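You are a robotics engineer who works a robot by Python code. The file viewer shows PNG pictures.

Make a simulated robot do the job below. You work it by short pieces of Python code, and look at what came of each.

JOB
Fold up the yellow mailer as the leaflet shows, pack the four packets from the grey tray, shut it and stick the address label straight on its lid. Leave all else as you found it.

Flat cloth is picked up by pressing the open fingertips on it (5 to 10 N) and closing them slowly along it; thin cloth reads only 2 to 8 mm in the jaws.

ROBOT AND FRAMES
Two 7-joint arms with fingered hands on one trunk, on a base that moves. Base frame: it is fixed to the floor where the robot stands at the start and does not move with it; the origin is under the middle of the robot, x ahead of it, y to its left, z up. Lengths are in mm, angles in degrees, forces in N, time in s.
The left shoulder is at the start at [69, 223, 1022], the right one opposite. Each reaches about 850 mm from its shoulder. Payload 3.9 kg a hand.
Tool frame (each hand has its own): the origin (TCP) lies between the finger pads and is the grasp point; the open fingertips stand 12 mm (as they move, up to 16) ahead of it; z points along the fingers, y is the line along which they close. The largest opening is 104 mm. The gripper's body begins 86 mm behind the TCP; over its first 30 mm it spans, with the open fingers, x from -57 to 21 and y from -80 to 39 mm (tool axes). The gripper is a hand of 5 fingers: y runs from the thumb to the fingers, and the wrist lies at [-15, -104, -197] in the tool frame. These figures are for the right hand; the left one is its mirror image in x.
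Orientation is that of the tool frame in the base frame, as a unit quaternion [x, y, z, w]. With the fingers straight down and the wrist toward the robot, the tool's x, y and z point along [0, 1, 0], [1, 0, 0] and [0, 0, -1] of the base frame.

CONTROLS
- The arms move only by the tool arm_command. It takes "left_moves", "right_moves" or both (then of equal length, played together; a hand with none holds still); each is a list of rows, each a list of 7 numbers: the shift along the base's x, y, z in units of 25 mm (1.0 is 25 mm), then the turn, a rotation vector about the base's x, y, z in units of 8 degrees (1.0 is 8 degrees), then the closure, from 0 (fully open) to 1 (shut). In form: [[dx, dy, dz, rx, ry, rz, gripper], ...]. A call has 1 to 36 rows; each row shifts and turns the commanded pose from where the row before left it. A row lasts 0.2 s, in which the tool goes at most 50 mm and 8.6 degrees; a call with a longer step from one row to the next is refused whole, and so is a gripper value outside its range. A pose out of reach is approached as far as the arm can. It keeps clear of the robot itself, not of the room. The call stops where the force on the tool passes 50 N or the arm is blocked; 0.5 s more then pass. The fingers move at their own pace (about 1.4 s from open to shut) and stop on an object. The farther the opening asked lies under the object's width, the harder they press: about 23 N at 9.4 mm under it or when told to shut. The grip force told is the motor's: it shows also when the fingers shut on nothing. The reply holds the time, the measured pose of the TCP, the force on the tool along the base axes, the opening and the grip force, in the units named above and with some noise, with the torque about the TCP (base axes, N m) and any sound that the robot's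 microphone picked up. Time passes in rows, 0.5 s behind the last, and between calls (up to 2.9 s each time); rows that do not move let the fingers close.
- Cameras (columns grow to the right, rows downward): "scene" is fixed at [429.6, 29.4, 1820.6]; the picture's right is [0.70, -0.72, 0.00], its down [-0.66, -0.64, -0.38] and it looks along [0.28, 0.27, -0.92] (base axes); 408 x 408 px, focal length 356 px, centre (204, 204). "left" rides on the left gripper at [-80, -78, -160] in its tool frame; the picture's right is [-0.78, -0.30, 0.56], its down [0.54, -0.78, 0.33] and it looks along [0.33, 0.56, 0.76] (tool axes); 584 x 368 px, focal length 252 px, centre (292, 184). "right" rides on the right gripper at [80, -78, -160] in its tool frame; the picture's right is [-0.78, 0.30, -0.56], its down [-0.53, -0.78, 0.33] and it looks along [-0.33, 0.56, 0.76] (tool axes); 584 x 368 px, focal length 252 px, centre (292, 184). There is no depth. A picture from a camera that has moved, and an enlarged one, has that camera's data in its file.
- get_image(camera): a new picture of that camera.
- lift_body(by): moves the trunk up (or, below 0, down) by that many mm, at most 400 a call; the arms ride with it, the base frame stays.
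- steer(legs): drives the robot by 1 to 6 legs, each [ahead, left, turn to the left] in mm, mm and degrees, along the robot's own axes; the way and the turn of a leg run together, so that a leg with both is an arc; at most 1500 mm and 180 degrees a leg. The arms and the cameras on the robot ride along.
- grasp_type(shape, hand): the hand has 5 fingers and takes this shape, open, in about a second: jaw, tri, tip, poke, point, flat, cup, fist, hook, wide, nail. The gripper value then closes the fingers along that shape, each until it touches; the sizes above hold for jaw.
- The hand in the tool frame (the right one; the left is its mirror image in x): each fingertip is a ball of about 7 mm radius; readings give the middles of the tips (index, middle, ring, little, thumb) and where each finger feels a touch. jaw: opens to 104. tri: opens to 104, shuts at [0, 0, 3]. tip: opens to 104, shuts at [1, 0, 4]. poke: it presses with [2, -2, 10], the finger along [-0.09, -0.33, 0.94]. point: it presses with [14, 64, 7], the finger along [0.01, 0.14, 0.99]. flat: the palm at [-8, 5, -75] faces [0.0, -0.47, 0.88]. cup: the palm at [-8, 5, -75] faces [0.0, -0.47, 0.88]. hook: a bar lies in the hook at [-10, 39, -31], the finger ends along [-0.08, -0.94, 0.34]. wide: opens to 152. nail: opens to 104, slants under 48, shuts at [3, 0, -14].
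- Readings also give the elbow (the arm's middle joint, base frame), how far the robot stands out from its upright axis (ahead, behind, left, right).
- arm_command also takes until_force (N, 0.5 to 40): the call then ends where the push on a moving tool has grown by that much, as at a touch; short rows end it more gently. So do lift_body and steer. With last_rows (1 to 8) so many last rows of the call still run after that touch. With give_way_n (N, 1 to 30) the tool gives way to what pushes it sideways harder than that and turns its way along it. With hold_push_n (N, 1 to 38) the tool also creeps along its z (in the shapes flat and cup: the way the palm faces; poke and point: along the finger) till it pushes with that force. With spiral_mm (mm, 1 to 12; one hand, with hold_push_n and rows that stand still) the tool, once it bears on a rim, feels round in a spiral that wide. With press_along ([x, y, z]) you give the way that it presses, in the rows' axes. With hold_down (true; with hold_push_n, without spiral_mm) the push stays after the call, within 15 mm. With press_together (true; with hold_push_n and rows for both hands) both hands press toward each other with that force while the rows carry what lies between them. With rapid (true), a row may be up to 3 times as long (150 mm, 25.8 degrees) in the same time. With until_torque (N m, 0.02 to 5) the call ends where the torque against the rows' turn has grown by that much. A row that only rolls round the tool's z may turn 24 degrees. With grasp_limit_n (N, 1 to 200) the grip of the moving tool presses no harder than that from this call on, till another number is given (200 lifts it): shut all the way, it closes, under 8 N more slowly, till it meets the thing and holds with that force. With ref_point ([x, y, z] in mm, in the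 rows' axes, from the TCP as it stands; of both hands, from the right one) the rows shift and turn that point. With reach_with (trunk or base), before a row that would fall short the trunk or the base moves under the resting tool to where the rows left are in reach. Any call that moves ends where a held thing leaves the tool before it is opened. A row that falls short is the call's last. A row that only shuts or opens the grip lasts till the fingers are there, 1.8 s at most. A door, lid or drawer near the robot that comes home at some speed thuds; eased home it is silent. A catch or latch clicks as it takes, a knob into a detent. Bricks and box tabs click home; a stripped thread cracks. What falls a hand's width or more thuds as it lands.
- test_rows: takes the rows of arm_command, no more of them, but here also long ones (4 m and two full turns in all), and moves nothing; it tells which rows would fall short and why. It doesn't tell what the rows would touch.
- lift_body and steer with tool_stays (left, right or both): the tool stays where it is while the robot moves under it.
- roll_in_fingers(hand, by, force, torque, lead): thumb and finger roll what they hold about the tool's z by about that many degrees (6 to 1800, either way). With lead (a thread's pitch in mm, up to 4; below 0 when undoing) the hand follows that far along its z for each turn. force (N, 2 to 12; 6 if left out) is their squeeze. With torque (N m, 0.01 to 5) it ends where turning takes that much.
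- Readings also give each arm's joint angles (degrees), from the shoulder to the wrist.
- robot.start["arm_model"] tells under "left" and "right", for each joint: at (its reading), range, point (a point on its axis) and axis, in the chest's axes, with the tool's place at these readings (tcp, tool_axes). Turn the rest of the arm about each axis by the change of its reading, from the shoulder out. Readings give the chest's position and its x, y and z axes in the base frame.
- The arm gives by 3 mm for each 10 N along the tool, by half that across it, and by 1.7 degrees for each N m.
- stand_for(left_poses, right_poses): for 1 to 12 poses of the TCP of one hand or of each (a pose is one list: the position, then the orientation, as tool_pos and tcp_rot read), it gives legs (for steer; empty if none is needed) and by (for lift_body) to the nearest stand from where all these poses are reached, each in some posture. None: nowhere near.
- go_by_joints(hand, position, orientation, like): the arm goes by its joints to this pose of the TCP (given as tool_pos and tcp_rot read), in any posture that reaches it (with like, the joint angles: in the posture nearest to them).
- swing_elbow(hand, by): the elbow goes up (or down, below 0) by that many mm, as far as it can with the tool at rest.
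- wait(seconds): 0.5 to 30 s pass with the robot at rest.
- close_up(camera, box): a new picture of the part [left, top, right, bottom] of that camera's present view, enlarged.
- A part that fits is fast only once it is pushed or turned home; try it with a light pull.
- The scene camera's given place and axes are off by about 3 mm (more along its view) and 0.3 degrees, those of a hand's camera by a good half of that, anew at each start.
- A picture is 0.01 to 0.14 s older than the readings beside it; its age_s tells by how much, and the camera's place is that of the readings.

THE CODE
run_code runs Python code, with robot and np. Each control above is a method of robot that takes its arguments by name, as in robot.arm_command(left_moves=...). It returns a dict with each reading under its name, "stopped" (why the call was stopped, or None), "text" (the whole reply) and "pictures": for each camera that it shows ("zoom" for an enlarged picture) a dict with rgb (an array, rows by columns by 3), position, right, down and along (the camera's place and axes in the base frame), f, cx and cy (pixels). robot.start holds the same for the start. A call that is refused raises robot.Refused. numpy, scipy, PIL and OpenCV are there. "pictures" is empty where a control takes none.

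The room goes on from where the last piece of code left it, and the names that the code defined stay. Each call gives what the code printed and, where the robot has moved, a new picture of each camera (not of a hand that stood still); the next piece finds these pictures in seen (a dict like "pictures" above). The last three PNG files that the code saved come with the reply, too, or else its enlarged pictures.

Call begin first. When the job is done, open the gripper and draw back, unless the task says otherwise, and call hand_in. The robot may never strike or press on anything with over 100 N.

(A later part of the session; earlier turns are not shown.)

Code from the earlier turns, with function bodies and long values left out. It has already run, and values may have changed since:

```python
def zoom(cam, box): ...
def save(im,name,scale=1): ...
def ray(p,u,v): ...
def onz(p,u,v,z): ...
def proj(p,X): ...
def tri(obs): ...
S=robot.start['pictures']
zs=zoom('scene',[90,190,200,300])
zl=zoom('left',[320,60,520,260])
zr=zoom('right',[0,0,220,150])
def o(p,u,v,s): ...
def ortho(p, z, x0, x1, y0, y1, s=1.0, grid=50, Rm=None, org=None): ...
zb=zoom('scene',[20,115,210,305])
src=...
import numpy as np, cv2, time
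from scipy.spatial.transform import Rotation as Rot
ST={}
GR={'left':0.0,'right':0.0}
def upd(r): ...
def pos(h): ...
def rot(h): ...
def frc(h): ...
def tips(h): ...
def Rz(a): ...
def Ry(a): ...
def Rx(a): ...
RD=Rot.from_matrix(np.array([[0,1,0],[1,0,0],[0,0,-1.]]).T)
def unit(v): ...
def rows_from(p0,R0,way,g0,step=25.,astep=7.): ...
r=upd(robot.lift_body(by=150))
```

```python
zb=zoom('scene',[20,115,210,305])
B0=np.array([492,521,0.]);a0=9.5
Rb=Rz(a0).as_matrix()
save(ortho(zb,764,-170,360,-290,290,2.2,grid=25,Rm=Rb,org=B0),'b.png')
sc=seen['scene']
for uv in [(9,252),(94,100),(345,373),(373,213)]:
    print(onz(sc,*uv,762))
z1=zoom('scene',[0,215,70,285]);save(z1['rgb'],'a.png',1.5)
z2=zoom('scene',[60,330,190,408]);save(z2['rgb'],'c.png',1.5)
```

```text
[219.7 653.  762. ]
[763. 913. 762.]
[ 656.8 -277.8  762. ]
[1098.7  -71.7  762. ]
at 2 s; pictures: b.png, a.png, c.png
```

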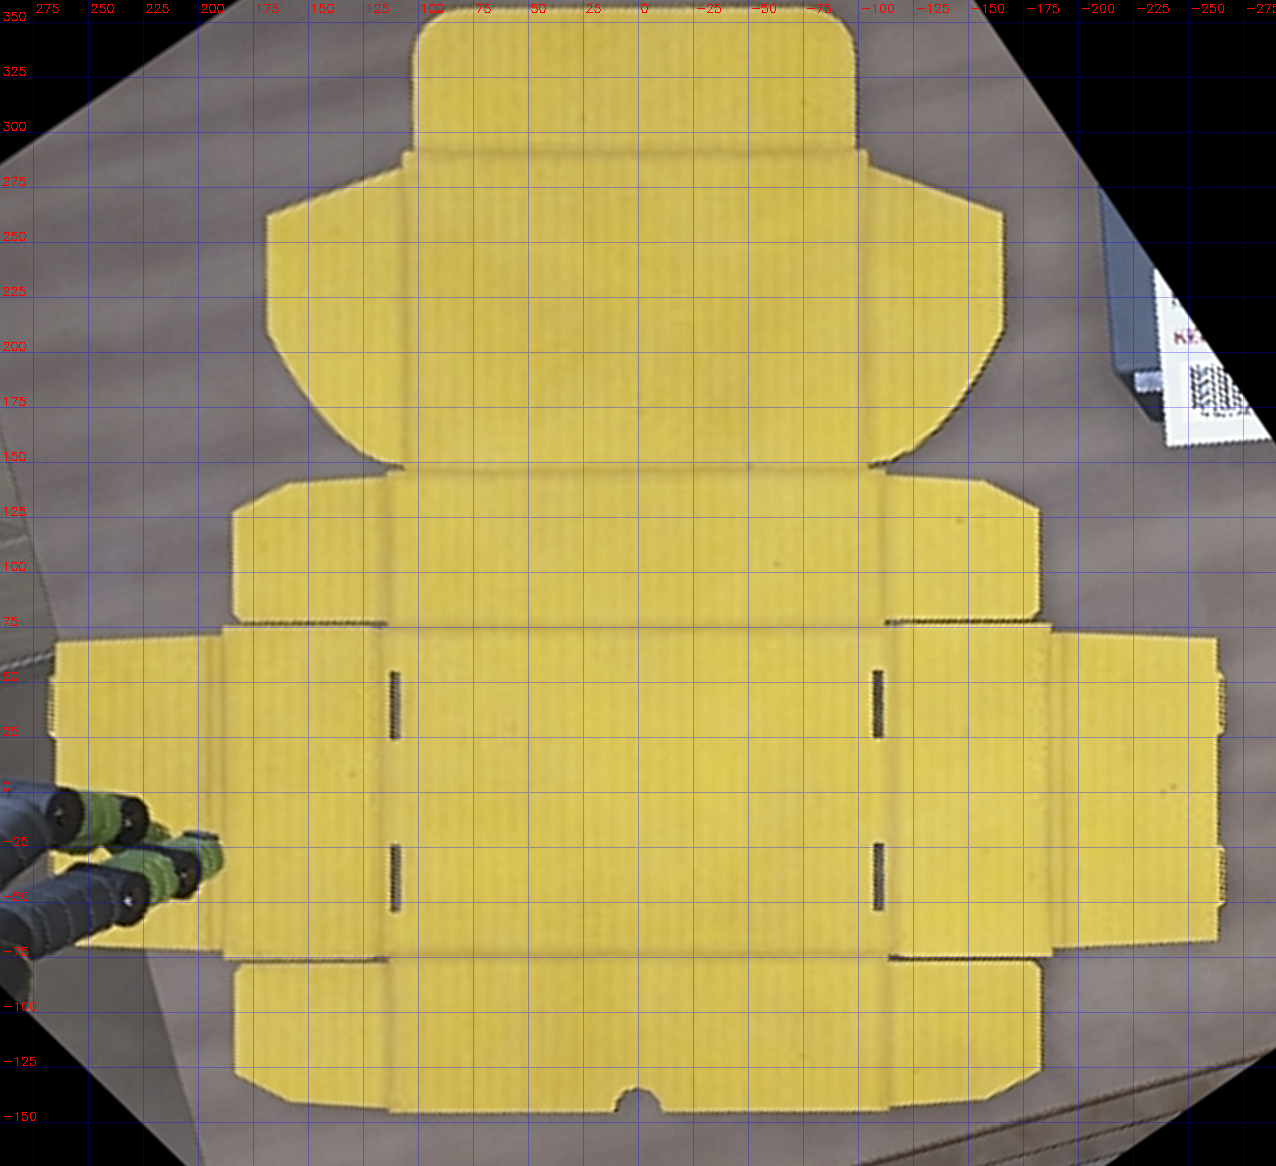

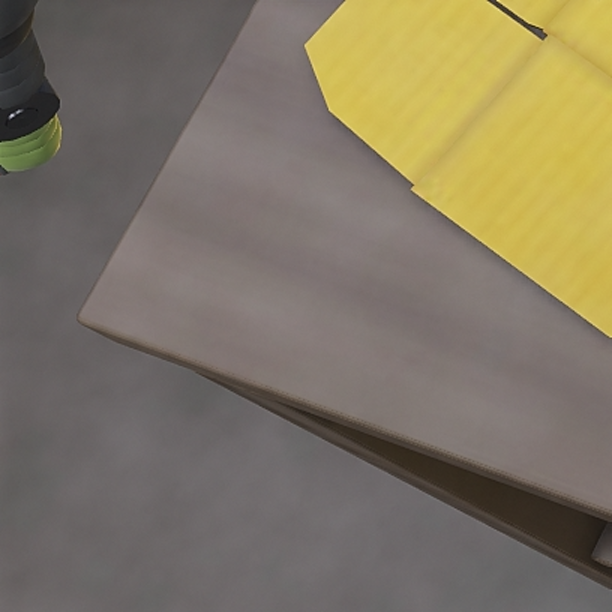

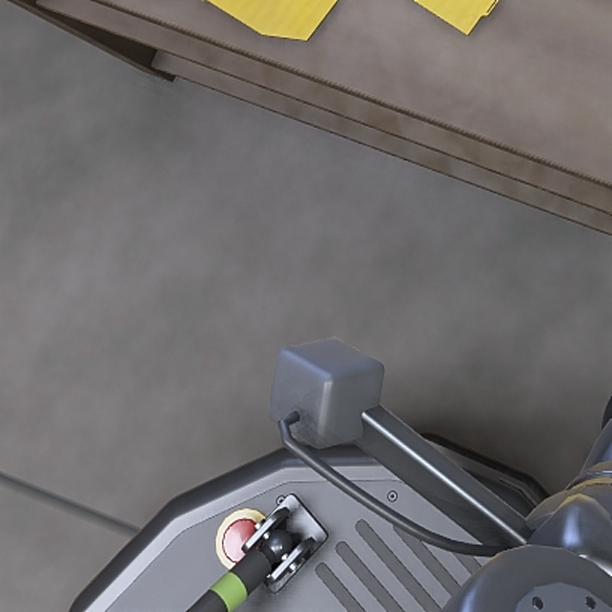

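```python
src2 = r'''
def brief(hs=('left','right')):
    for h in hs:
        print(h,'p',pos(h),'F',frc(h),'T',ST[h+'_torque'],'w',ST[h+'_gripper_width'],'gf',ST[h+'_gripper_force'],'J',np.round(ST[h+'_joint angles']).astype(int))
def extra():
    keys=('left_','right_','time','trunk','robot x','stands out','chest ')
    L=[l for l in ST['text'].split('\n') if not l.startswith(keys) or 'touch' in l]
    if L: print('  >>',' | '.join(L))
def cmd(L=None,R=None,test=False,**kw):
    if L is not None and R is not None:
        n=max(len(L),len(R))
        L=L+[[0,0,0,0,0,0,L[-1][6]]]*(n-len(L)); R=R+[[0,0,0,0,0,0,R[-1][6]]]*(n-len(R))
    n=len(L if L is not None else R)
    r=None
    for i in range(0,n,36):
        a={}
        if L is not None: a['left_moves']=L[i:i+36]
        if R is not None: a['right_moves']=R[i:i+36]
        if test:
            r=robot.test_rows(**a); print(r['text']); return r
        r=upd(robot.arm_command(**a,**kw))
        if L is not None: GR['left']=a['left_moves'][-1][6]
        if R is not None: GR['right']=a['right_moves'][-1][6]
        extra()
        if r['stopped']: print('STOPPED',r['stopped']); break
    return r
def go(left=None,right=None,step=25.,astep=7.,test=False,**kw):
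    L=rows_from(pos('left'),rot('left'),left,GR['left'],step,astep) if left else None
    R=rows_from(pos('right'),rot('right'),right,GR['right'],step,astep) if right else None
    return cmd(L,R,test=test,**kw)
def shape(h,s):
    r=upd(robot.grasp_type(shape=s,hand=h)); GR[h]=0.0; extra(); return r
def grip(h,g,**kw):
    return cmd(**{'L' if h=='left' else 'R':[[0,0,0,0,0,0,float(g)]]},**kw)
def img(c):
    r=robot.get_image(camera=c); return r['pictures'][c]
'''
open('lib.py','a').write(src2); exec(src2)
Rs=Rz(-30)*Rx(90)*RD
go(right=[([570,120,1220],Rs,0)],test=True)
```

```text
right hand would fall short: row 13, 14 (row 13: joint 5 at its end (1 is at the shoulder); short by 13.0 mm and 5.0 degrees; another posture of the arm reaches the last pose; with reach_with the robot looks for a place from which the rows are in reach)
right fingertips at the last pose, as now bent (base frame): [[620.0, 93.0, 1229.0], [622.0, 93.0, 1212.0], [620.0, 90.0, 1195.0], [608.0, 74.0, 1180.0], [518.0, 151.0, 1223.0]]
at 2 s; pictures: scene
```

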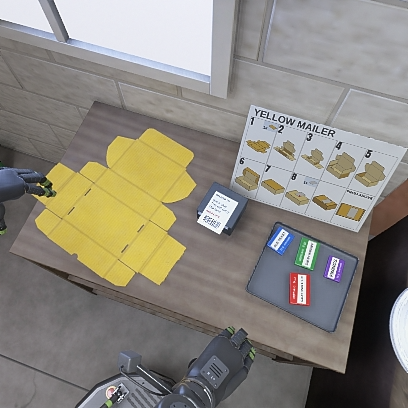

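```python
src3 = r'''
AM=robot.start['arm_model']
from scipy.optimize import least_squares
def _rod(a,t):
    K=np.array([[0,-a[2],a[1]],[a[2],0,-a[0]],[-a[1],a[0],0]])
    return np.eye(3)+np.sin(t)*K+(1-np.cos(t))*K@K
_AX={h:np.array([unit(a) for a in AM[h]['axis']]) for h in AM}
_PT={h:np.array(AM[h]['point']) for h in AM}
def chest(): return np.array(ST['chest position'],float),np.array(ST['chest axes'],float).T
def fk(h,q,ch=None):
    cp,cR=ch or chest()
    R=cR.copy();t=cp.copy();pts=[];axs=[]
    for i in range(7):
        pts.append(R@_PT[h][i]+t);axs.append(R@_AX[h][i])
        Ri=_rod(_AX[h][i],np.radians(q[i]-AM[h]['at'][i]))
        t=t+R@(_PT[h][i]-Ri@_PT[h][i]);R=R@Ri
    return R@np.array(AM[h]['tcp'])+t,R@np.array(AM[h]['tool_axes']).T,np.array(pts),np.array(axs)
def ik(h,p,R,q0,ch=None,it=60,mid=0.02,margin=3):
    rg=np.array(AM[h]['range']);q=np.array(q0,float);Rm=R.as_matrix();c=rg.mean(1);w=(rg[:,1]-rg[:,0])/2
    for k in range(it):
        P,Q,pts,axs=fk(h,q,ch)
        e=np.r_[p-P,Rot.from_matrix(Rm@Q.T).as_rotvec()*200]
        J=np.r_[np.cross(axs,P-pts).T,axs.T*200]
        Ji=J.T@np.linalg.inv(J@J.T+100*np.eye(6))
        n=np.linalg.norm(e)
        if n>120: e=e*120/n
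        dq=Ji@e
        if k<it-8: dq+=(np.eye(7)-Ji@J)@(-mid*10*((q-c)/w)**3)
        q=np.clip(q+np.degrees(dq),rg[:,0]+margin,rg[:,1]-margin)
    P,Q,pts,axs=fk(h,q,ch)
    return q,np.linalg.norm(p-P),np.degrees(Rot.from_matrix(Rm@Q.T).magnitude())
def jq(h): return np.array(ST[h+'_joint angles'],float)
def iks(h,p,R,n=14,ch=None):
    rg=np.array(AM[h]['range']);out=[];rs=np.random.RandomState(0)
    for k in range(n):
        q0=jq(h) if k==0 else rs.uniform(rg[:,0],rg[:,1])*0.8
        q,e,a=ik(h,np.array(p,float),R,q0,ch,it=90)
        if e<2 and a<1.5 and not any(np.abs(q-o).max()<20 for o in out): out.append(q)
    return out
'''
open('lib.py','a').write(src3); exec(src3)
for h in('left','right'):
    P,Q,pts,axs=fk(h,jq(h)); print(P,pos(h)); print(pts); print(rot(h).inv().apply(pts[4:]-pos(h)))
for q in iks('right',[570,120,1220],Rs): print(q, fk('right',q)[2][3])
```

```text
[ 373.1  474.3 1143.4] [ 373.6  474.4 1141.7]
[[  18.7  155.1 1184.5]
 [  18.7  224.6 1184.5]
 [  27.7  320.  1162.7]
 [  63.5  544.4 1125.4]
 [ 133.9  539.4 1194.6]
 [ 269.1  489.  1340.9]
 [ 302.1  489.  1296.9]]
[[  65.1 -240.   -51.8]
 [  14.9 -105.3 -198.8]
 [  14.9  -72.1 -154.9]]
[ 435.1   13.6 1102.3] [ 437.7   12.9 1100.8]
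[[  18.9 -152.  1184.5]
 [  18.9 -221.5 1184.4]
 [ 109.5 -251.7 1207.7]
 [ 326.2 -303.2 1265.7]
 [ 340.6 -206.5 1280.4]
 [ 330.5   -2.  1299.4]
 [ 363.6   -1.9 1255.6]]
[[-219.6  -96.8 -179.4]
 [ -15.2 -106.9 -198.8]
 [ -15.   -73.9 -154.9]]
[ 50.2  -6.6 -36.9 102.6  -7.9 -60.1 117. ] [ 271.9 -171.8  981.4]
[ 120.1   10.7 -118.8  102.6    8.4  -59.7 -149.4] [ 309.6 -265.1 1330.4]
at 2 s; pictures: none, as the robot has not moved
```

```python
def gbj(h,p,R,like=None):
    kw={} if like is None else {'like':[float(x) for x in like]}
    r=upd(robot.go_by_joints(hand=h,position=[float(x) for x in p],orientation=[float(x) for x in R.as_quat()],**kw)); extra(); brief([h]); return r
gbj('right',[570,120,1220],Rs,[50,-6,-37,102,-8,-60,117])
SH={}
def toolview(p,h,xplane=5,s=2.0):
    # ortho view on the tool's y-z plane: image up = -z, left = +y
    R=rot(h).as_matrix()
    M=np.c_[-R[:,2],R[:,1],R[:,0]]
    return ortho(p,xplane,-40,170,-110,130,s,grid=20,Rm=M,org=pos(h))
ims=[]
for s in ['jaw','tip','nail','poke','point','flat']:
    shape('right',s)
    c=proj(img('scene'),pos('right')+rot('right').apply([0,0,-60]))
    z=zoom('scene',[c[0]-75,c[1]-75,c[0]+75,c[1]+75])
    im=toolview(z,'right'); cv2.putText(im,s,(200,400),0,1,(255,255,0),2); ims.append(im)
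    SH[s,0]=ST['right_fingertips']; print(s,ST['right_fingertips'])
save(np.vstack([np.hstack(ims[:3]),np.hstack(ims[3:])]),'a.png')
```

```text
right p [ 569.   120.8 1220.5] F [ 0.7  0.  -0.2] T [-0.02, 0.01, 0.0] w 103.9 gf 0.0 J [ 124    9 -123  103    9  -59 -144]
jaw [[5.2, 57.8, 3.0], [-10.5, 58.5, 3.8], [-26.3, 59.5, -0.1], [-42.8, 57.0, -18.6], [0.3, -58.8, 1.9]]
tip [[0.2, 57.8, 2.0], [-9.2, -3.1, -41.8], [-25.0, -7.0, -51.9], [-35.5, -8.9, -57.2], [0.3, -58.8, 1.9]]
nail [[0.2, 57.8, 2.0], [-9.4, -4.3, -47.0], [-25.5, -7.5, -56.1], [-37.2, -7.5, -61.9], [0.3, -60.8, 2.0]]
poke [[1.9, 7.0, 4.6], [-9.5, -4.4, -41.8], [-24.2, -7.2, -52.0], [-39.1, -8.2, -54.5], [10.6, 0.7, -39.0]]
point [[14.0, 66.2, -0.6], [-10.1, -8.0, -51.6], [-24.8, -10.6, -57.4], [-36.8, -9.9, -62.3], [18.1, 33.3, -27.0]]
flat [[13.2, 95.1, -23.8], [-10.2, 100.8, -14.8], [-31.9, 87.9, -14.7], [-55.4, 65.7, -26.7], [42.3, 55.4, -45.9]]
at 15 s; pictures: scene, right, a.png
```

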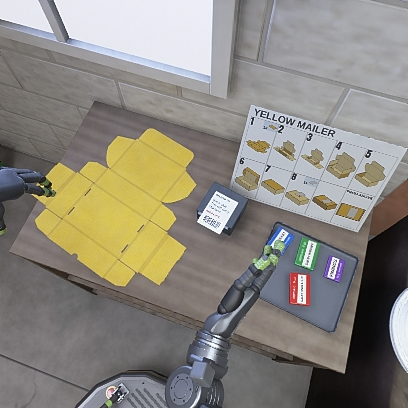

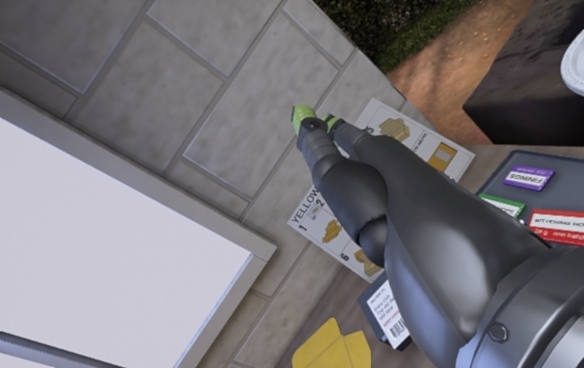

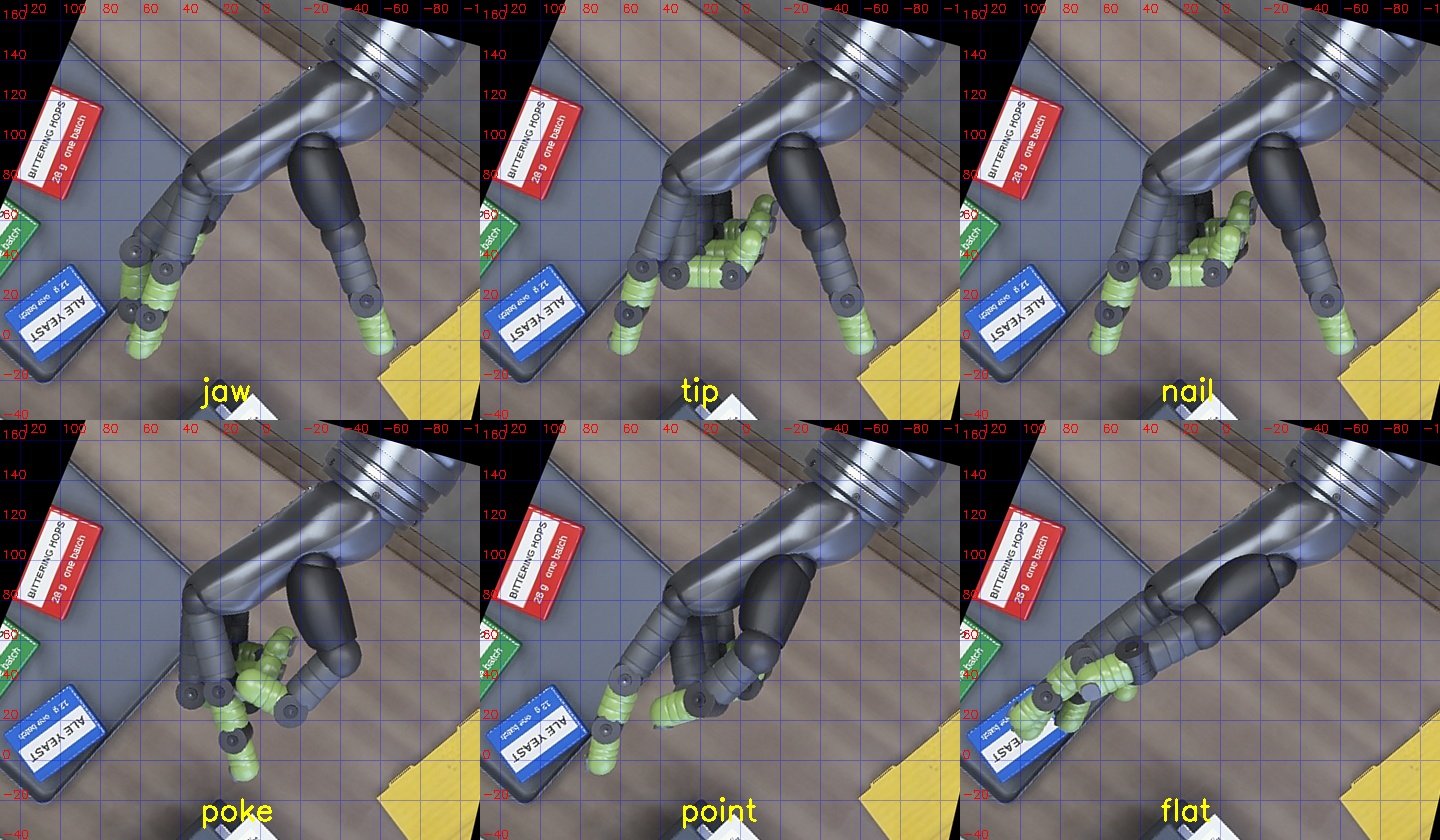

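```python
ims=[]
cur=None
for s,g in [('jaw',0.5),('jaw',1),('tip',1),('nail',0.6),('nail',0.8),('nail',1),('hook',0),('wide',0),('flat',1)]:
    if s!=cur: shape('right',s);cur=s
    if g>0: grip('right',g)
    z=zoom('scene',[c[0]-75,c[1]-75,c[0]+75,c[1]+75])
    im=toolview(z,'right'); cv2.putText(im,s+str(g),(200,400),0,1,(255,255,0),2); ims.append(im)
    SH[s,g]=ST['right_fingertips']; print(s,g,ST['right_gripper_width'],ST['right_fingertips'])
save(np.vstack([np.hstack(ims[:3]),np.hstack(ims[3:6]),np.hstack(ims[6:])]),'a.png')
```

```text
>> right joints allow a turn about the tool's z of: [340.0, -90.0]
jaw 0.5 50.3 [[5.8, 33.0, 4.1], [-10.8, 33.0, 4.1], [-27.1, 33.8, -0.1], [-43.3, 36.1, -12.3], [-0.2, -32.0, 3.5]]
  >> right joints allow a turn about the tool's z of: [340.0, -90.0]
jaw 1 0.1 [[5.8, 3.3, 4.0], [-11.3, 2.9, 4.1], [-27.2, 4.7, 1.2], [-43.4, 5.9, -11.4], [0.0, -6.6, 3.5]]
  >> right joints allow a turn about the tool's z of: [340.0, -90.0]
tip 1 66.3 [[0.4, 54.0, 4.3], [-8.4, -3.6, -47.0], [-25.1, -7.5, -55.9], [-36.9, -8.1, -61.6], [-0.2, -23.4, 3.8]]
  >> right joints allow a turn about the tool's z of: [340.0, -90.0]
nail 0.6 41.7 [[1.5, 28.0, -14.1], [-8.4, -3.6, -47.0], [-25.1, -7.5, -55.9], [-36.9, -8.1, -61.6], [1.3, -28.5, -14.5]]
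  >> right joints allow a turn about the tool's z of: [340.0, -90.0]
nail 0.8 20.8 [[2.2, 18.1, -14.1], [-9.3, -3.5, -47.1], [-25.1, -7.5, -55.9], [-36.9, -7.3, -62.4], [1.3, -18.5, -15.8]]
  >> right joints allow a turn about the tool's z of: [340.0, -90.0]
nail 1 0.2 [[4.1, 5.7, -12.8], [-9.3, -3.5, -47.1], [-25.1, -7.5, -55.9], [-36.9, -7.3, -62.4], [2.1, -6.5, -15.6]]
hook 0 39.8 [[8.1, 33.0, -16.2], [-10.4, 40.4, -9.1], [-28.7, 35.8, -13.7], [-47.8, 24.8, -28.8], [47.4, 49.2, -42.3]]
wide 0 127.1 [[5.9, 79.7, -13.0], [-11.2, 77.7, -10.3], [-28.2, 78.8, -14.1], [-46.1, 72.9, -33.5], [6.0, -78.9, -9.5]]
  >> right joints allow a turn about the tool's z of: [340.0, -90.0]
flat 1 0.0 [[12.1, 95.3, -24.2], [-11.1, 105.9, -20.1], [-33.6, 98.2, -24.1], [-55.0, 74.4, -35.7], [39.7, 56.7, -46.5]]
at 36 s; pictures: scene, a.png
```

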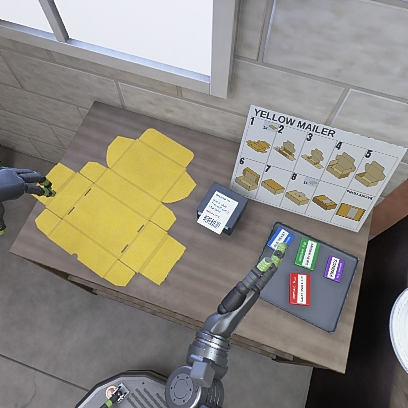

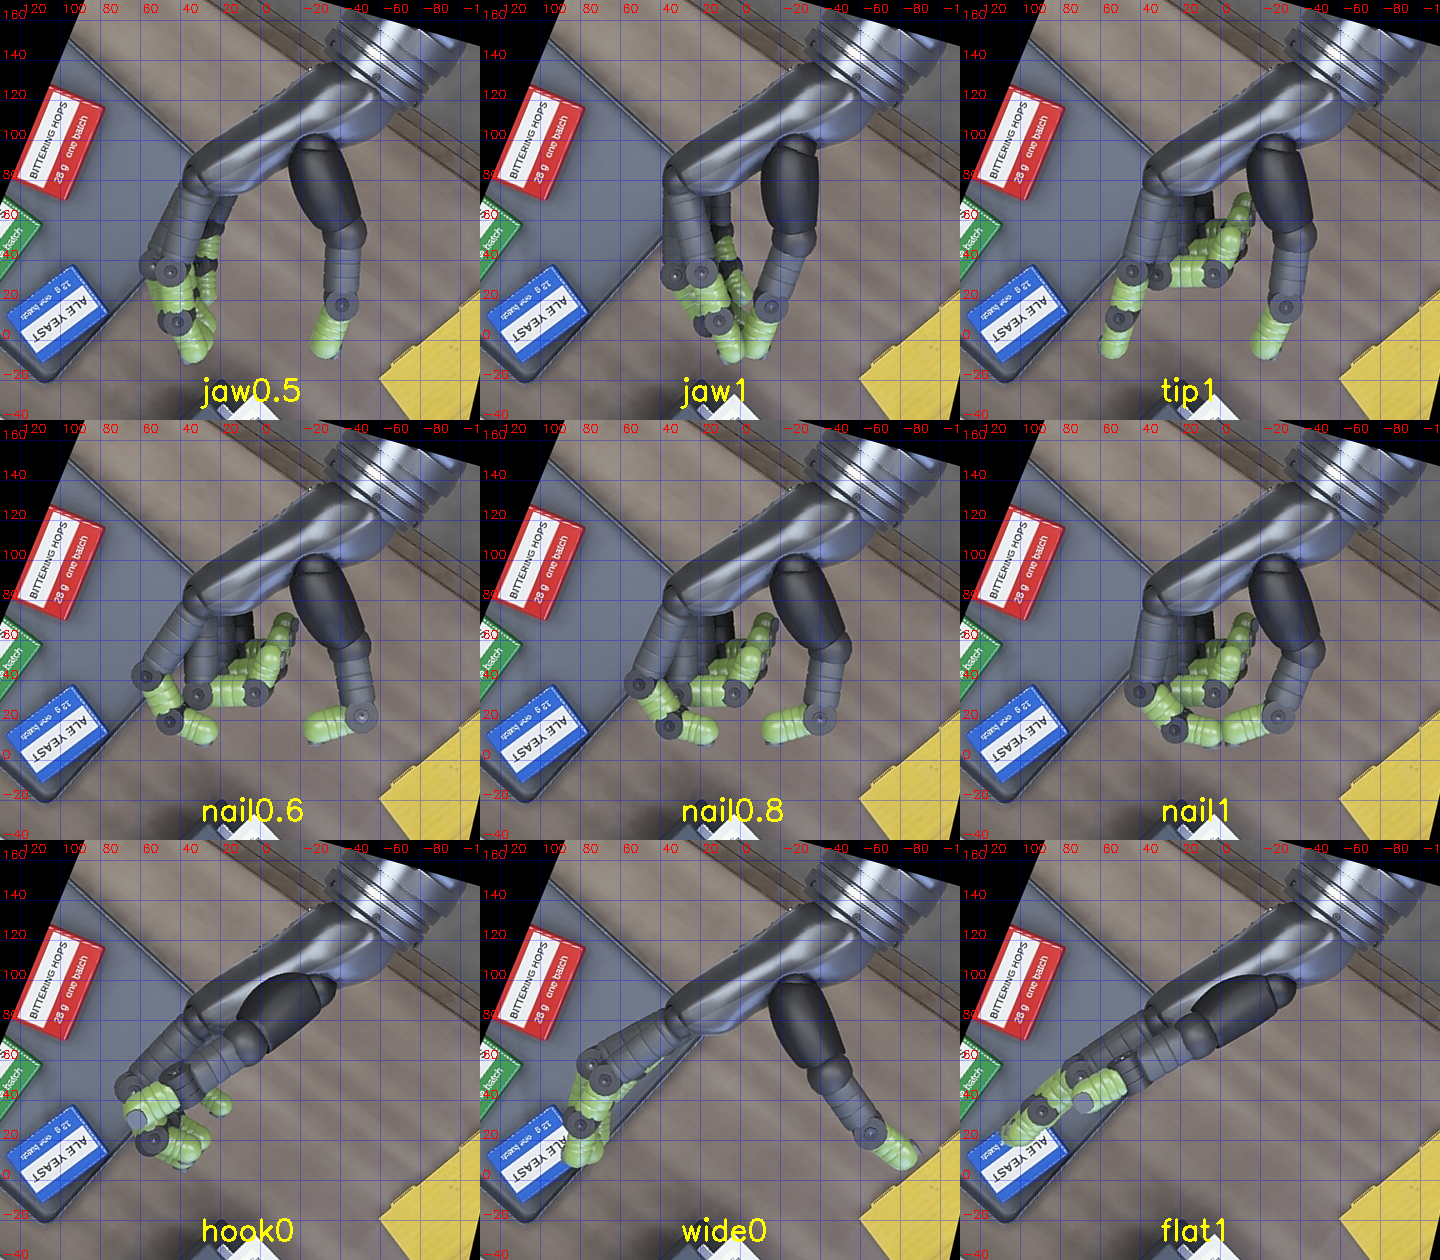

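```python
shape('right','jaw')
for h,s in(('right',-1),('left',1)):
    for yaw in (0,45,90):
        print(h,yaw,[np.round(q).astype(int).tolist() for q in iks(h,[420,s*180,1050],Rz(-s*yaw)*RD,n=8)])
```

```text
right 0 [[-37, 136, 43, 130, 73, -55, 87], [103, 55, -90, 130, -114, 84, -104], [94, 55, -79, 130, 63, -89, 73]]
right 45 [[88, 63, -73, 121, -93, 66, -166], [-38, 126, 41, 121, 105, -36, 11]]
right 90 [[-39, 139, 31, 102, -17, 49, 102], [96, 57, -84, 102, -60, 72, 134], [-54, 128, 55, 102, 141, -57, -60]]
left 0 [[94, 55, -79, 130, 63, -89, 73], [-37, 136, 43, 130, 73, -55, 87], [103, 55, -90, 130, -114, 84, -104]]
left 45 [[78, 61, -61, 121, 84, -72, 14], [-38, 126, 41, 121, 105, -36, 10], [88, 63, -73, 121, -93, 67, -166]]
left 90 [[76, 53, -58, 102, 110, -84, -41], [-39, 139, 31, 102, -17, 49, 102], [96, 57, -84, 102, -60, 72, 134], [-54, 128, 55, 102, 141, -57, -60]]
at 37 s; pictures: scene, right
```

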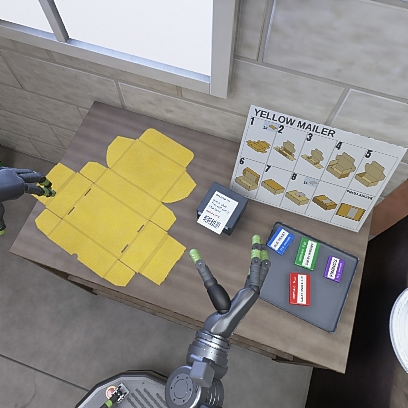

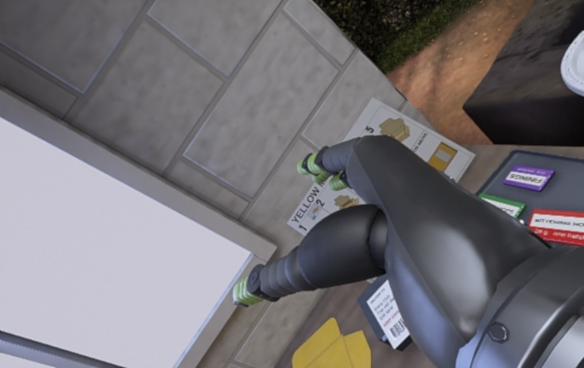

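```python
QH=[70,55,-55,115,84,-72,14]
gbj('right',[420,-180,1050],Rz(45)*RD,QH)
gbj('left',[420,180,1050],Rz(-45)*RD,QH)
T0=np.array([219.7,653.,0]); TA=25.2
def T(u,v,z=0): return T0+Rz(TA).apply([u,v,0])+[0,0,z]
def toT(p): return Rz(-TA).apply(np.asarray(p,float)-T0)
tg=T(-410,-210); print(tg)
r=upd(robot.steer(legs=[[float(tg[0]),float(tg[1]),0],[0,0,TA]])); print(r['text'])
```

```text
right p [ 419.6 -179.2 1050.1] F [ 0.6  0.7 -0.1] T [-0.02, -0.01, -0.02] w 96.8 gf 0.1 J [ 72  59 -53 121  82 -76  14]
left p [ 421.6  180.4 1049.7] F [ 0.2 -0.5 -0.3] T [0.02, 0.01, -0.05] w 103.6 gf 0.0 J [ 72  59 -52 121  82 -77  14]
[-61.9 288.4   0. ]
time: 48.0
left_tool_pos: [242.9, 635.0, 1049.4]
left_tcp_rot: [0.82, 0.573, 0.001, 0.0]
left_contact_force: [-0.4, 1.3, 0.5]
left_torque: [-0.03, 0.02, 0.01]
left_gripper_width: 103.6
left_gripper_force: 0.0
left_shape: jaw
left_fingertips: [[-5.6, 57.7, 3.0], [11.0, 59.4, 3.6], [28.3, 59.8, 1.0], [42.7, 56.5, -19.6], [0.0, -58.7, 1.7]]
left_joint angles: [71.4, 58.6, -52.3, 121.2, 82.4, -76.6, 13.7]
left_elbow: [-93.1, 828.8, 1134.1]
right_tool_pos: [396.0, 307.1, 1049.1]
right_tcp_rot: [0.176, 0.984, -0.001, 0.0]
right_contact_force: [-0.9, 0.3, -1.1]
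right_torque: [-0.02, 0.01, -0.03]
right_gripper_width: 96.8
right_gripper_force: 0.1
right_shape: jaw
right_fingertips: [[5.6, 57.1, 2.6], [-10.8, 59.9, 4.4], [-28.7, 59.1, -0.2], [-43.8, 56.6, -18.9], [-0.2, -59.8, 2.0]]
right_joint angles: [71.9, 58.8, -52.9, 121.0, 82.5, -76.3, 13.5]
right_elbow: [322.2, -69.9, 1133.2]
trunk travel left (down, up): [-300.0, 92.0]
robot x, y, heading: [-59.3, 293.2, 24.7]
stands out: [501.0, 367.0, 571.0, 572.0]
chest position: [-80.6, 286.5, 1186.4]
chest axes: [[0.9071, 0.4197, -0.0327], [-0.4199, 0.9076, 0.0002], [0.0298, 0.0135, 0.9995]]
at 48 s; pictures: scene, right, left
```

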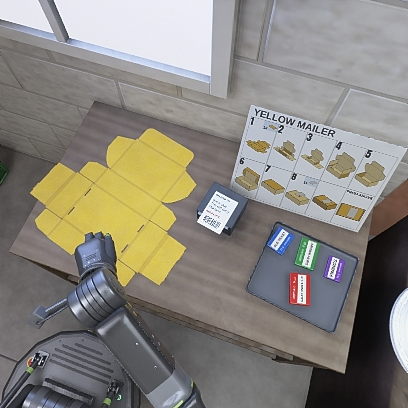

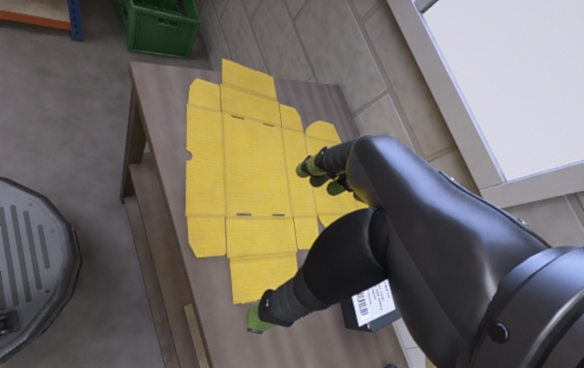

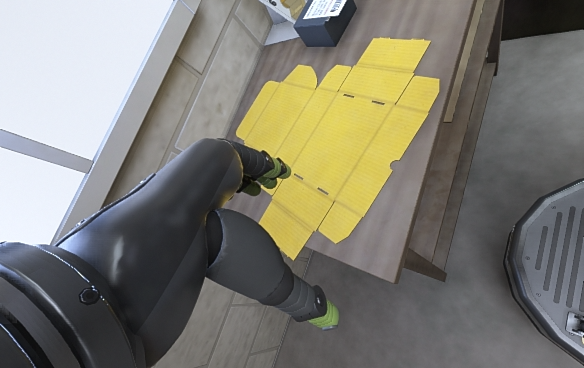

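```python
src4 = r'''
ZT=762.0
def mir(P): return [(x,-y) for x,y in P]
PAN={} # name:(parent, hinge point, outward dir, polygon)
PAN['base']=(None,None,None,[(-74,-116.5),(74,-116.5),(74,116.5),(-74,116.5)])
PAN['F']=('base',(-74,0),(-1,0),[(-74,-113.5),(-145,-113.5),(-145,-11),(-135,0),(-145,11),(-145,113.5),(-74,113.5)])
PAN['B']=('base',(74,0),(1,0),[(74,-113.5),(147,-113.5),(147,113.5),(74,113.5)])
PAN['lid']=('B',(147,0),(1,0),[(147,-105.5),(291,-105.5),(291,105.5),(147,105.5)])
PAN['tuck']=('lid',(291,0),(1,0),[(291,-101),(338,-101),(351,-95),(357,-82),(357,82),(351,95),(338,101),(291,101)])
for nm,s in(('L',1),('R',-1)):
    f=(lambda P:P) if s>0 else mir
    PAN['EF'+nm]=('F',(0,113.5*s),(0,s),f([(-77.5,113.5),(-77.5,179),(-81,183.5),(-127,183.5),(-140,159),(-143,113.5)]))
    PAN['EB'+nm]=('B',(0,113.5*s),(0,s),f([(77.5,113.5),(77.5,179),(81,183.5),(128,183.5),(141,159),(144,113.5)]))
    PAN['D'+nm]=('lid',(0,105.5*s),(0,s),f([(148,105.5),(150,117),(160,132),(182,152),(210,167.5),(262,167.5),(284,105.5)]))
    PAN['S'+nm]=('base',(0,116.5*s),(0,s),f([(-76,116.5),(76,116.5),(76,188),(-76,188)]))
    PAN['M'+nm]=('S'+nm,(0,188*s),(0,s),f([(-72,188),(72,188),(72,194.5),(-72,194.5)]))
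    PAN['I'+nm]=('M'+nm,(0,194.5*s),(0,s),f([(-72,194.5),(72,194.5),(69,264),(53,264),(52,267),(26,267),(25,264),(-25,264),(-26,267),(-52,267),(-53,264),(-69,264)]))
BX={'x':492.,'y':521.7,'a':9.5}
ANG={k:0. for k in PAN if k!='base'}
def B(x,y,z=0,bx=None):
    bx=bx or BX
    return np.array([bx['x'],bx['y'],ZT])+Rz(bx['a']).apply([x,y,z])
def toB(p,bx=None):
    bx=bx or BX
    return Rz(-bx['a']).apply(np.asarray(p,float)-[bx['x'],bx['y'],ZT])
def RB(R=RD): return Rz(BX['a'])*R
def ptf(name,ang):
    if name=='base': return np.eye(3),np.array([0,0,1.0])
    par,hp,d,_=PAN[name]; R,t=ptf(par,ang)
    ax=np.cross([d[0],d[1],0],[0,0,1.]); Ri=_rod(ax,np.radians(ang[name])); h=np.array([hp[0],hp[1],0.])
    return R@Ri,t+R@(h-Ri@h)
def pp(name,x,y,z=0,ang=None):
    R,t=ptf(name,{**ANG,**(ang or {})}); return R@np.array([x,y,z],float)+t
def wire(ang=None,bx=None):
    ang={**ANG,**(ang or {})}; bx=bx or BX; out={}
    Rw=Rz(bx['a']).as_matrix(); o=np.array([bx['x'],bx['y'],ZT])
    for n in PAN:
        R,t=ptf(n,ang); P=np.c_[np.array(PAN[n][3],float),np.zeros(len(PAN[n][3]))]
        out[n]=(P@R.T+t)@Rw.T+o
    return out
def overlay(p,s=2,ang=None,bx=None,pts=(),w=True):
    im=cv2.resize(np.ascontiguousarray(p['rgb']),None,fx=s,fy=s,interpolation=cv2.INTER_CUBIC)
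    if w:
      for n,P in wire(ang,bx).items():
        if ((P-p['position'])@p['along']).min()<10: continue
        uv=(proj(p,P)*s-0.5)*8
        cv2.polylines(im,[np.round(uv).astype(np.int32)],True,(255,0,60),1,cv2.LINE_AA,3)
    for q in pts:
        u=proj(p,q)*s; cv2.circle(im,(int(u[0]),int(u[1])),3,(0,255,255),1)
    return im
def zat(cam,X,half,p=None):
    p=p or img(cam); c=proj(p,X); H,W=p['rgb'].shape[:2]
    hw=half*p['f']/((np.asarray(X)-p['position'])@p['along']); hh=hw
    if cam!='scene': hw=hh*W/H
    hw=min(hw,W/2);hh=min(hh,H/2)
    cx=np.clip(c[0],hw,W-hw);cy=np.clip(c[1],hh,H-hh)
    return zoom(cam,[cx-hw,cy-hh,cx+hw,cy+hh])
'''
open('lib.py','a').write(src4); exec(src4)
V={c:zat(c,B(60,0),290) for c in('scene','left','right')}
save(overlay(V['scene'],2.2),'a.png');save(overlay(V['left'],2),'b.png');save(overlay(V['right'],2),'c.png')
```

```text
at 51 s; pictures: a.png, b.png, c.png
```

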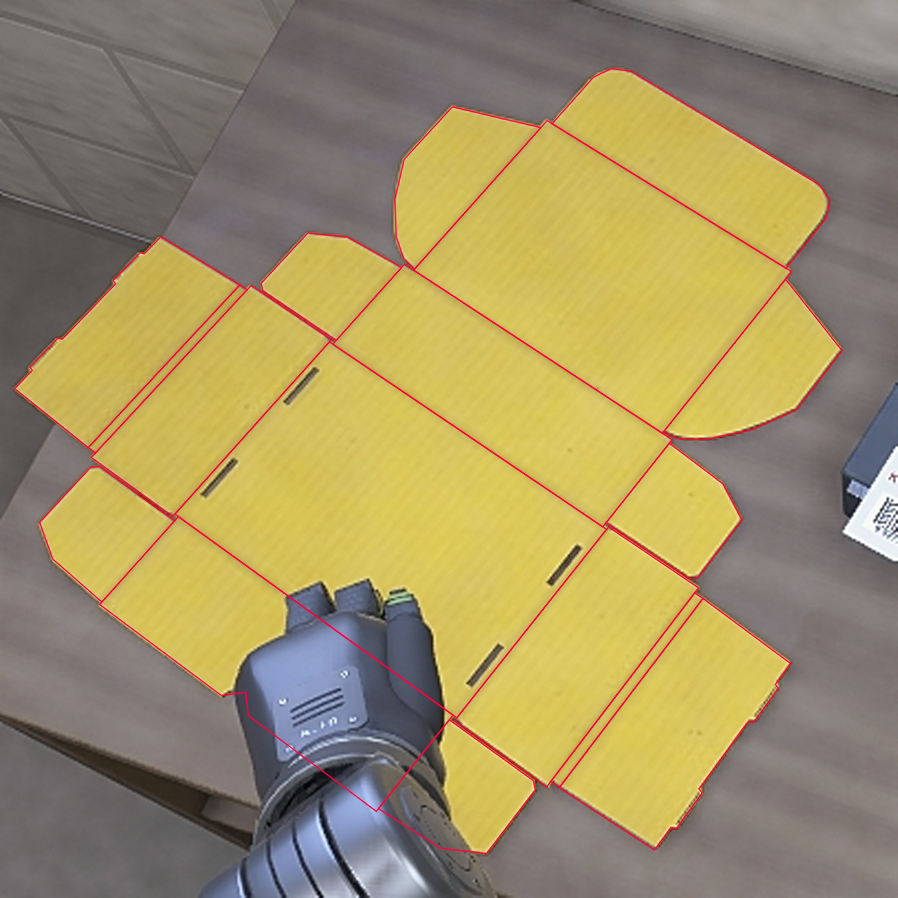

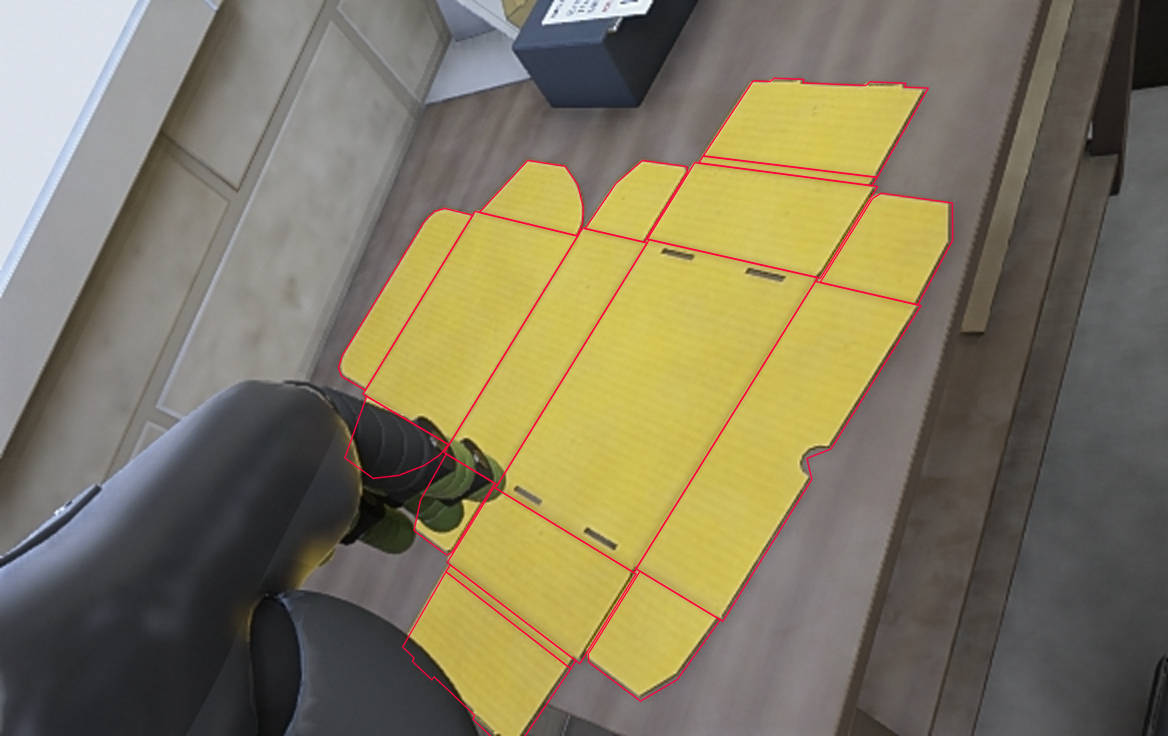

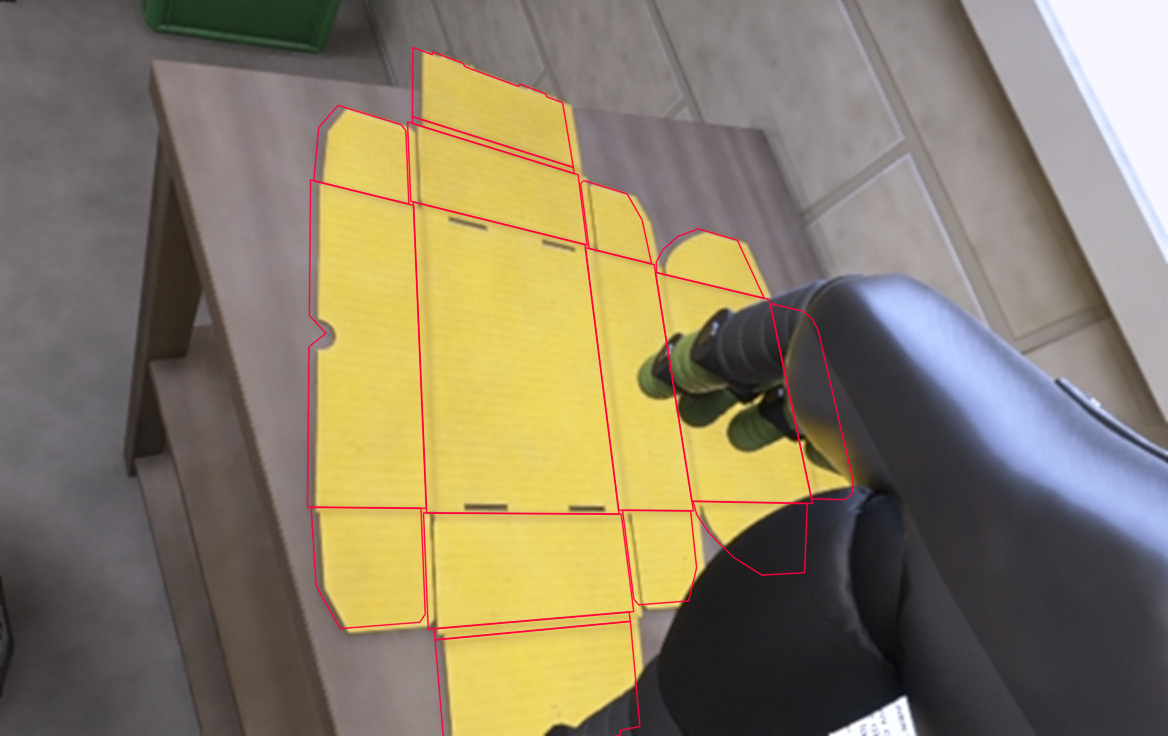

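```python
CAL=[]
def grab():
    for c in('left','right'):
        p=img(c); p['cam']=c; CAL.append(p)
grab()
def TR(yaw,R=RD): return Rz(TA+yaw)*R
go(left=[(T(150,-80,900),TR(-30),0)],right=[(T(150,-400,900),TR(30),0)]); grab(); brief()
go(left=[(T(200,-100,880),TR(-80),0)],right=[(T(150,-380,900),TR(80),0)]); grab(); brief()
go(left=[(T(120,-90,950),TR(-5),0)],right=[(T(120,-400,950),TR(5),0)]); grab(); brief()
go(left=[(T(100,20,1000),TR(-45),0)],right=[(T(80,-520,1000),TR(45),0)]); grab(); brief()
p=zat('scene',B(60,0),300);p['cam']='scene';CAL.append(p)
save(np.vstack([np.hstack([overlay(CAL[i],1),overlay(CAL[i+1],1)]) for i in (2,4,6)]),'a.png')
```

```text
>> left joints allow a turn about the tool's z of: [100.0, -160.0] | right joints allow a turn about the tool's z of: [170.0, -100.0]
left p [392.6 643.6 901. ] F [-0.6  1.  -0.6] T [0.01, 0.01, -0.02] w 103.6 gf 0.1 J [ 62  37 -63  93  54 -64  21]
right p [523.5 353.9 900.3] F [-0.2 -0.7  0.1] T [0.01, 0.01, 0.0] w 96.8 gf 0.1 J [ 61  45 -61  93  61 -61  12]
  >> left joints allow a turn about the tool's z of: [20.0, -170.0] | right joints allow a turn about the tool's z of: [220.0, -50.0]
left p [440.1 648.9 880.1] F [-0.2 -0.2 -0.3] T [0.02, 0.01, -0.03] w 103.6 gf 0.0 J [ 70  20 -60  50  92 -72 -60]
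right p [516.8 374.3 902.3] F [-0.5  0.1  0. ] T [-0.01, 0.0, 0.0] w 96.8 gf 0.0 J [ 67  34 -59  68  95 -75 -56]
  >> left joints allow a turn about the tool's z of: [190.0, -140.0] | right joints allow a turn about the tool's z of: [140.0, -190.0]
left p [367.  622.3 951. ] F [0.1 0.5 0.1] T [0.0, 0.02, 0.03] w 103.6 gf 0.0 J [ 67  35 -65 106  41 -84  57]
right p [499.1 343.1 948. ] F [ 0.1  0.1 -0.3] T [-0.03, 0.03, -0.02] w 96.8 gf 0.0 J [ 64  46 -61 107  46 -79  49]
  >> left joints allow a turn about the tool's z of: [160.0, -190.0] | right joints allow a turn about the tool's z of: [190.0, -150.0]
left p [302.3 713.3 998.1] F [-0.2  0.4  0.2] T [0.01, 0.02, 0.0] w 103.6 gf 0.1 J [ 69  56 -57 101  83 -69  -4]
right p [ 512.9  216.4 1000.2] F [-0.4 -0.2 -0.5] T [0.01, -0.01, 0.0] w 96.8 gf 0.0 J [ 65  66 -52  98  92 -68 -19]
at 65 s; pictures: scene, right, left, a.png
```

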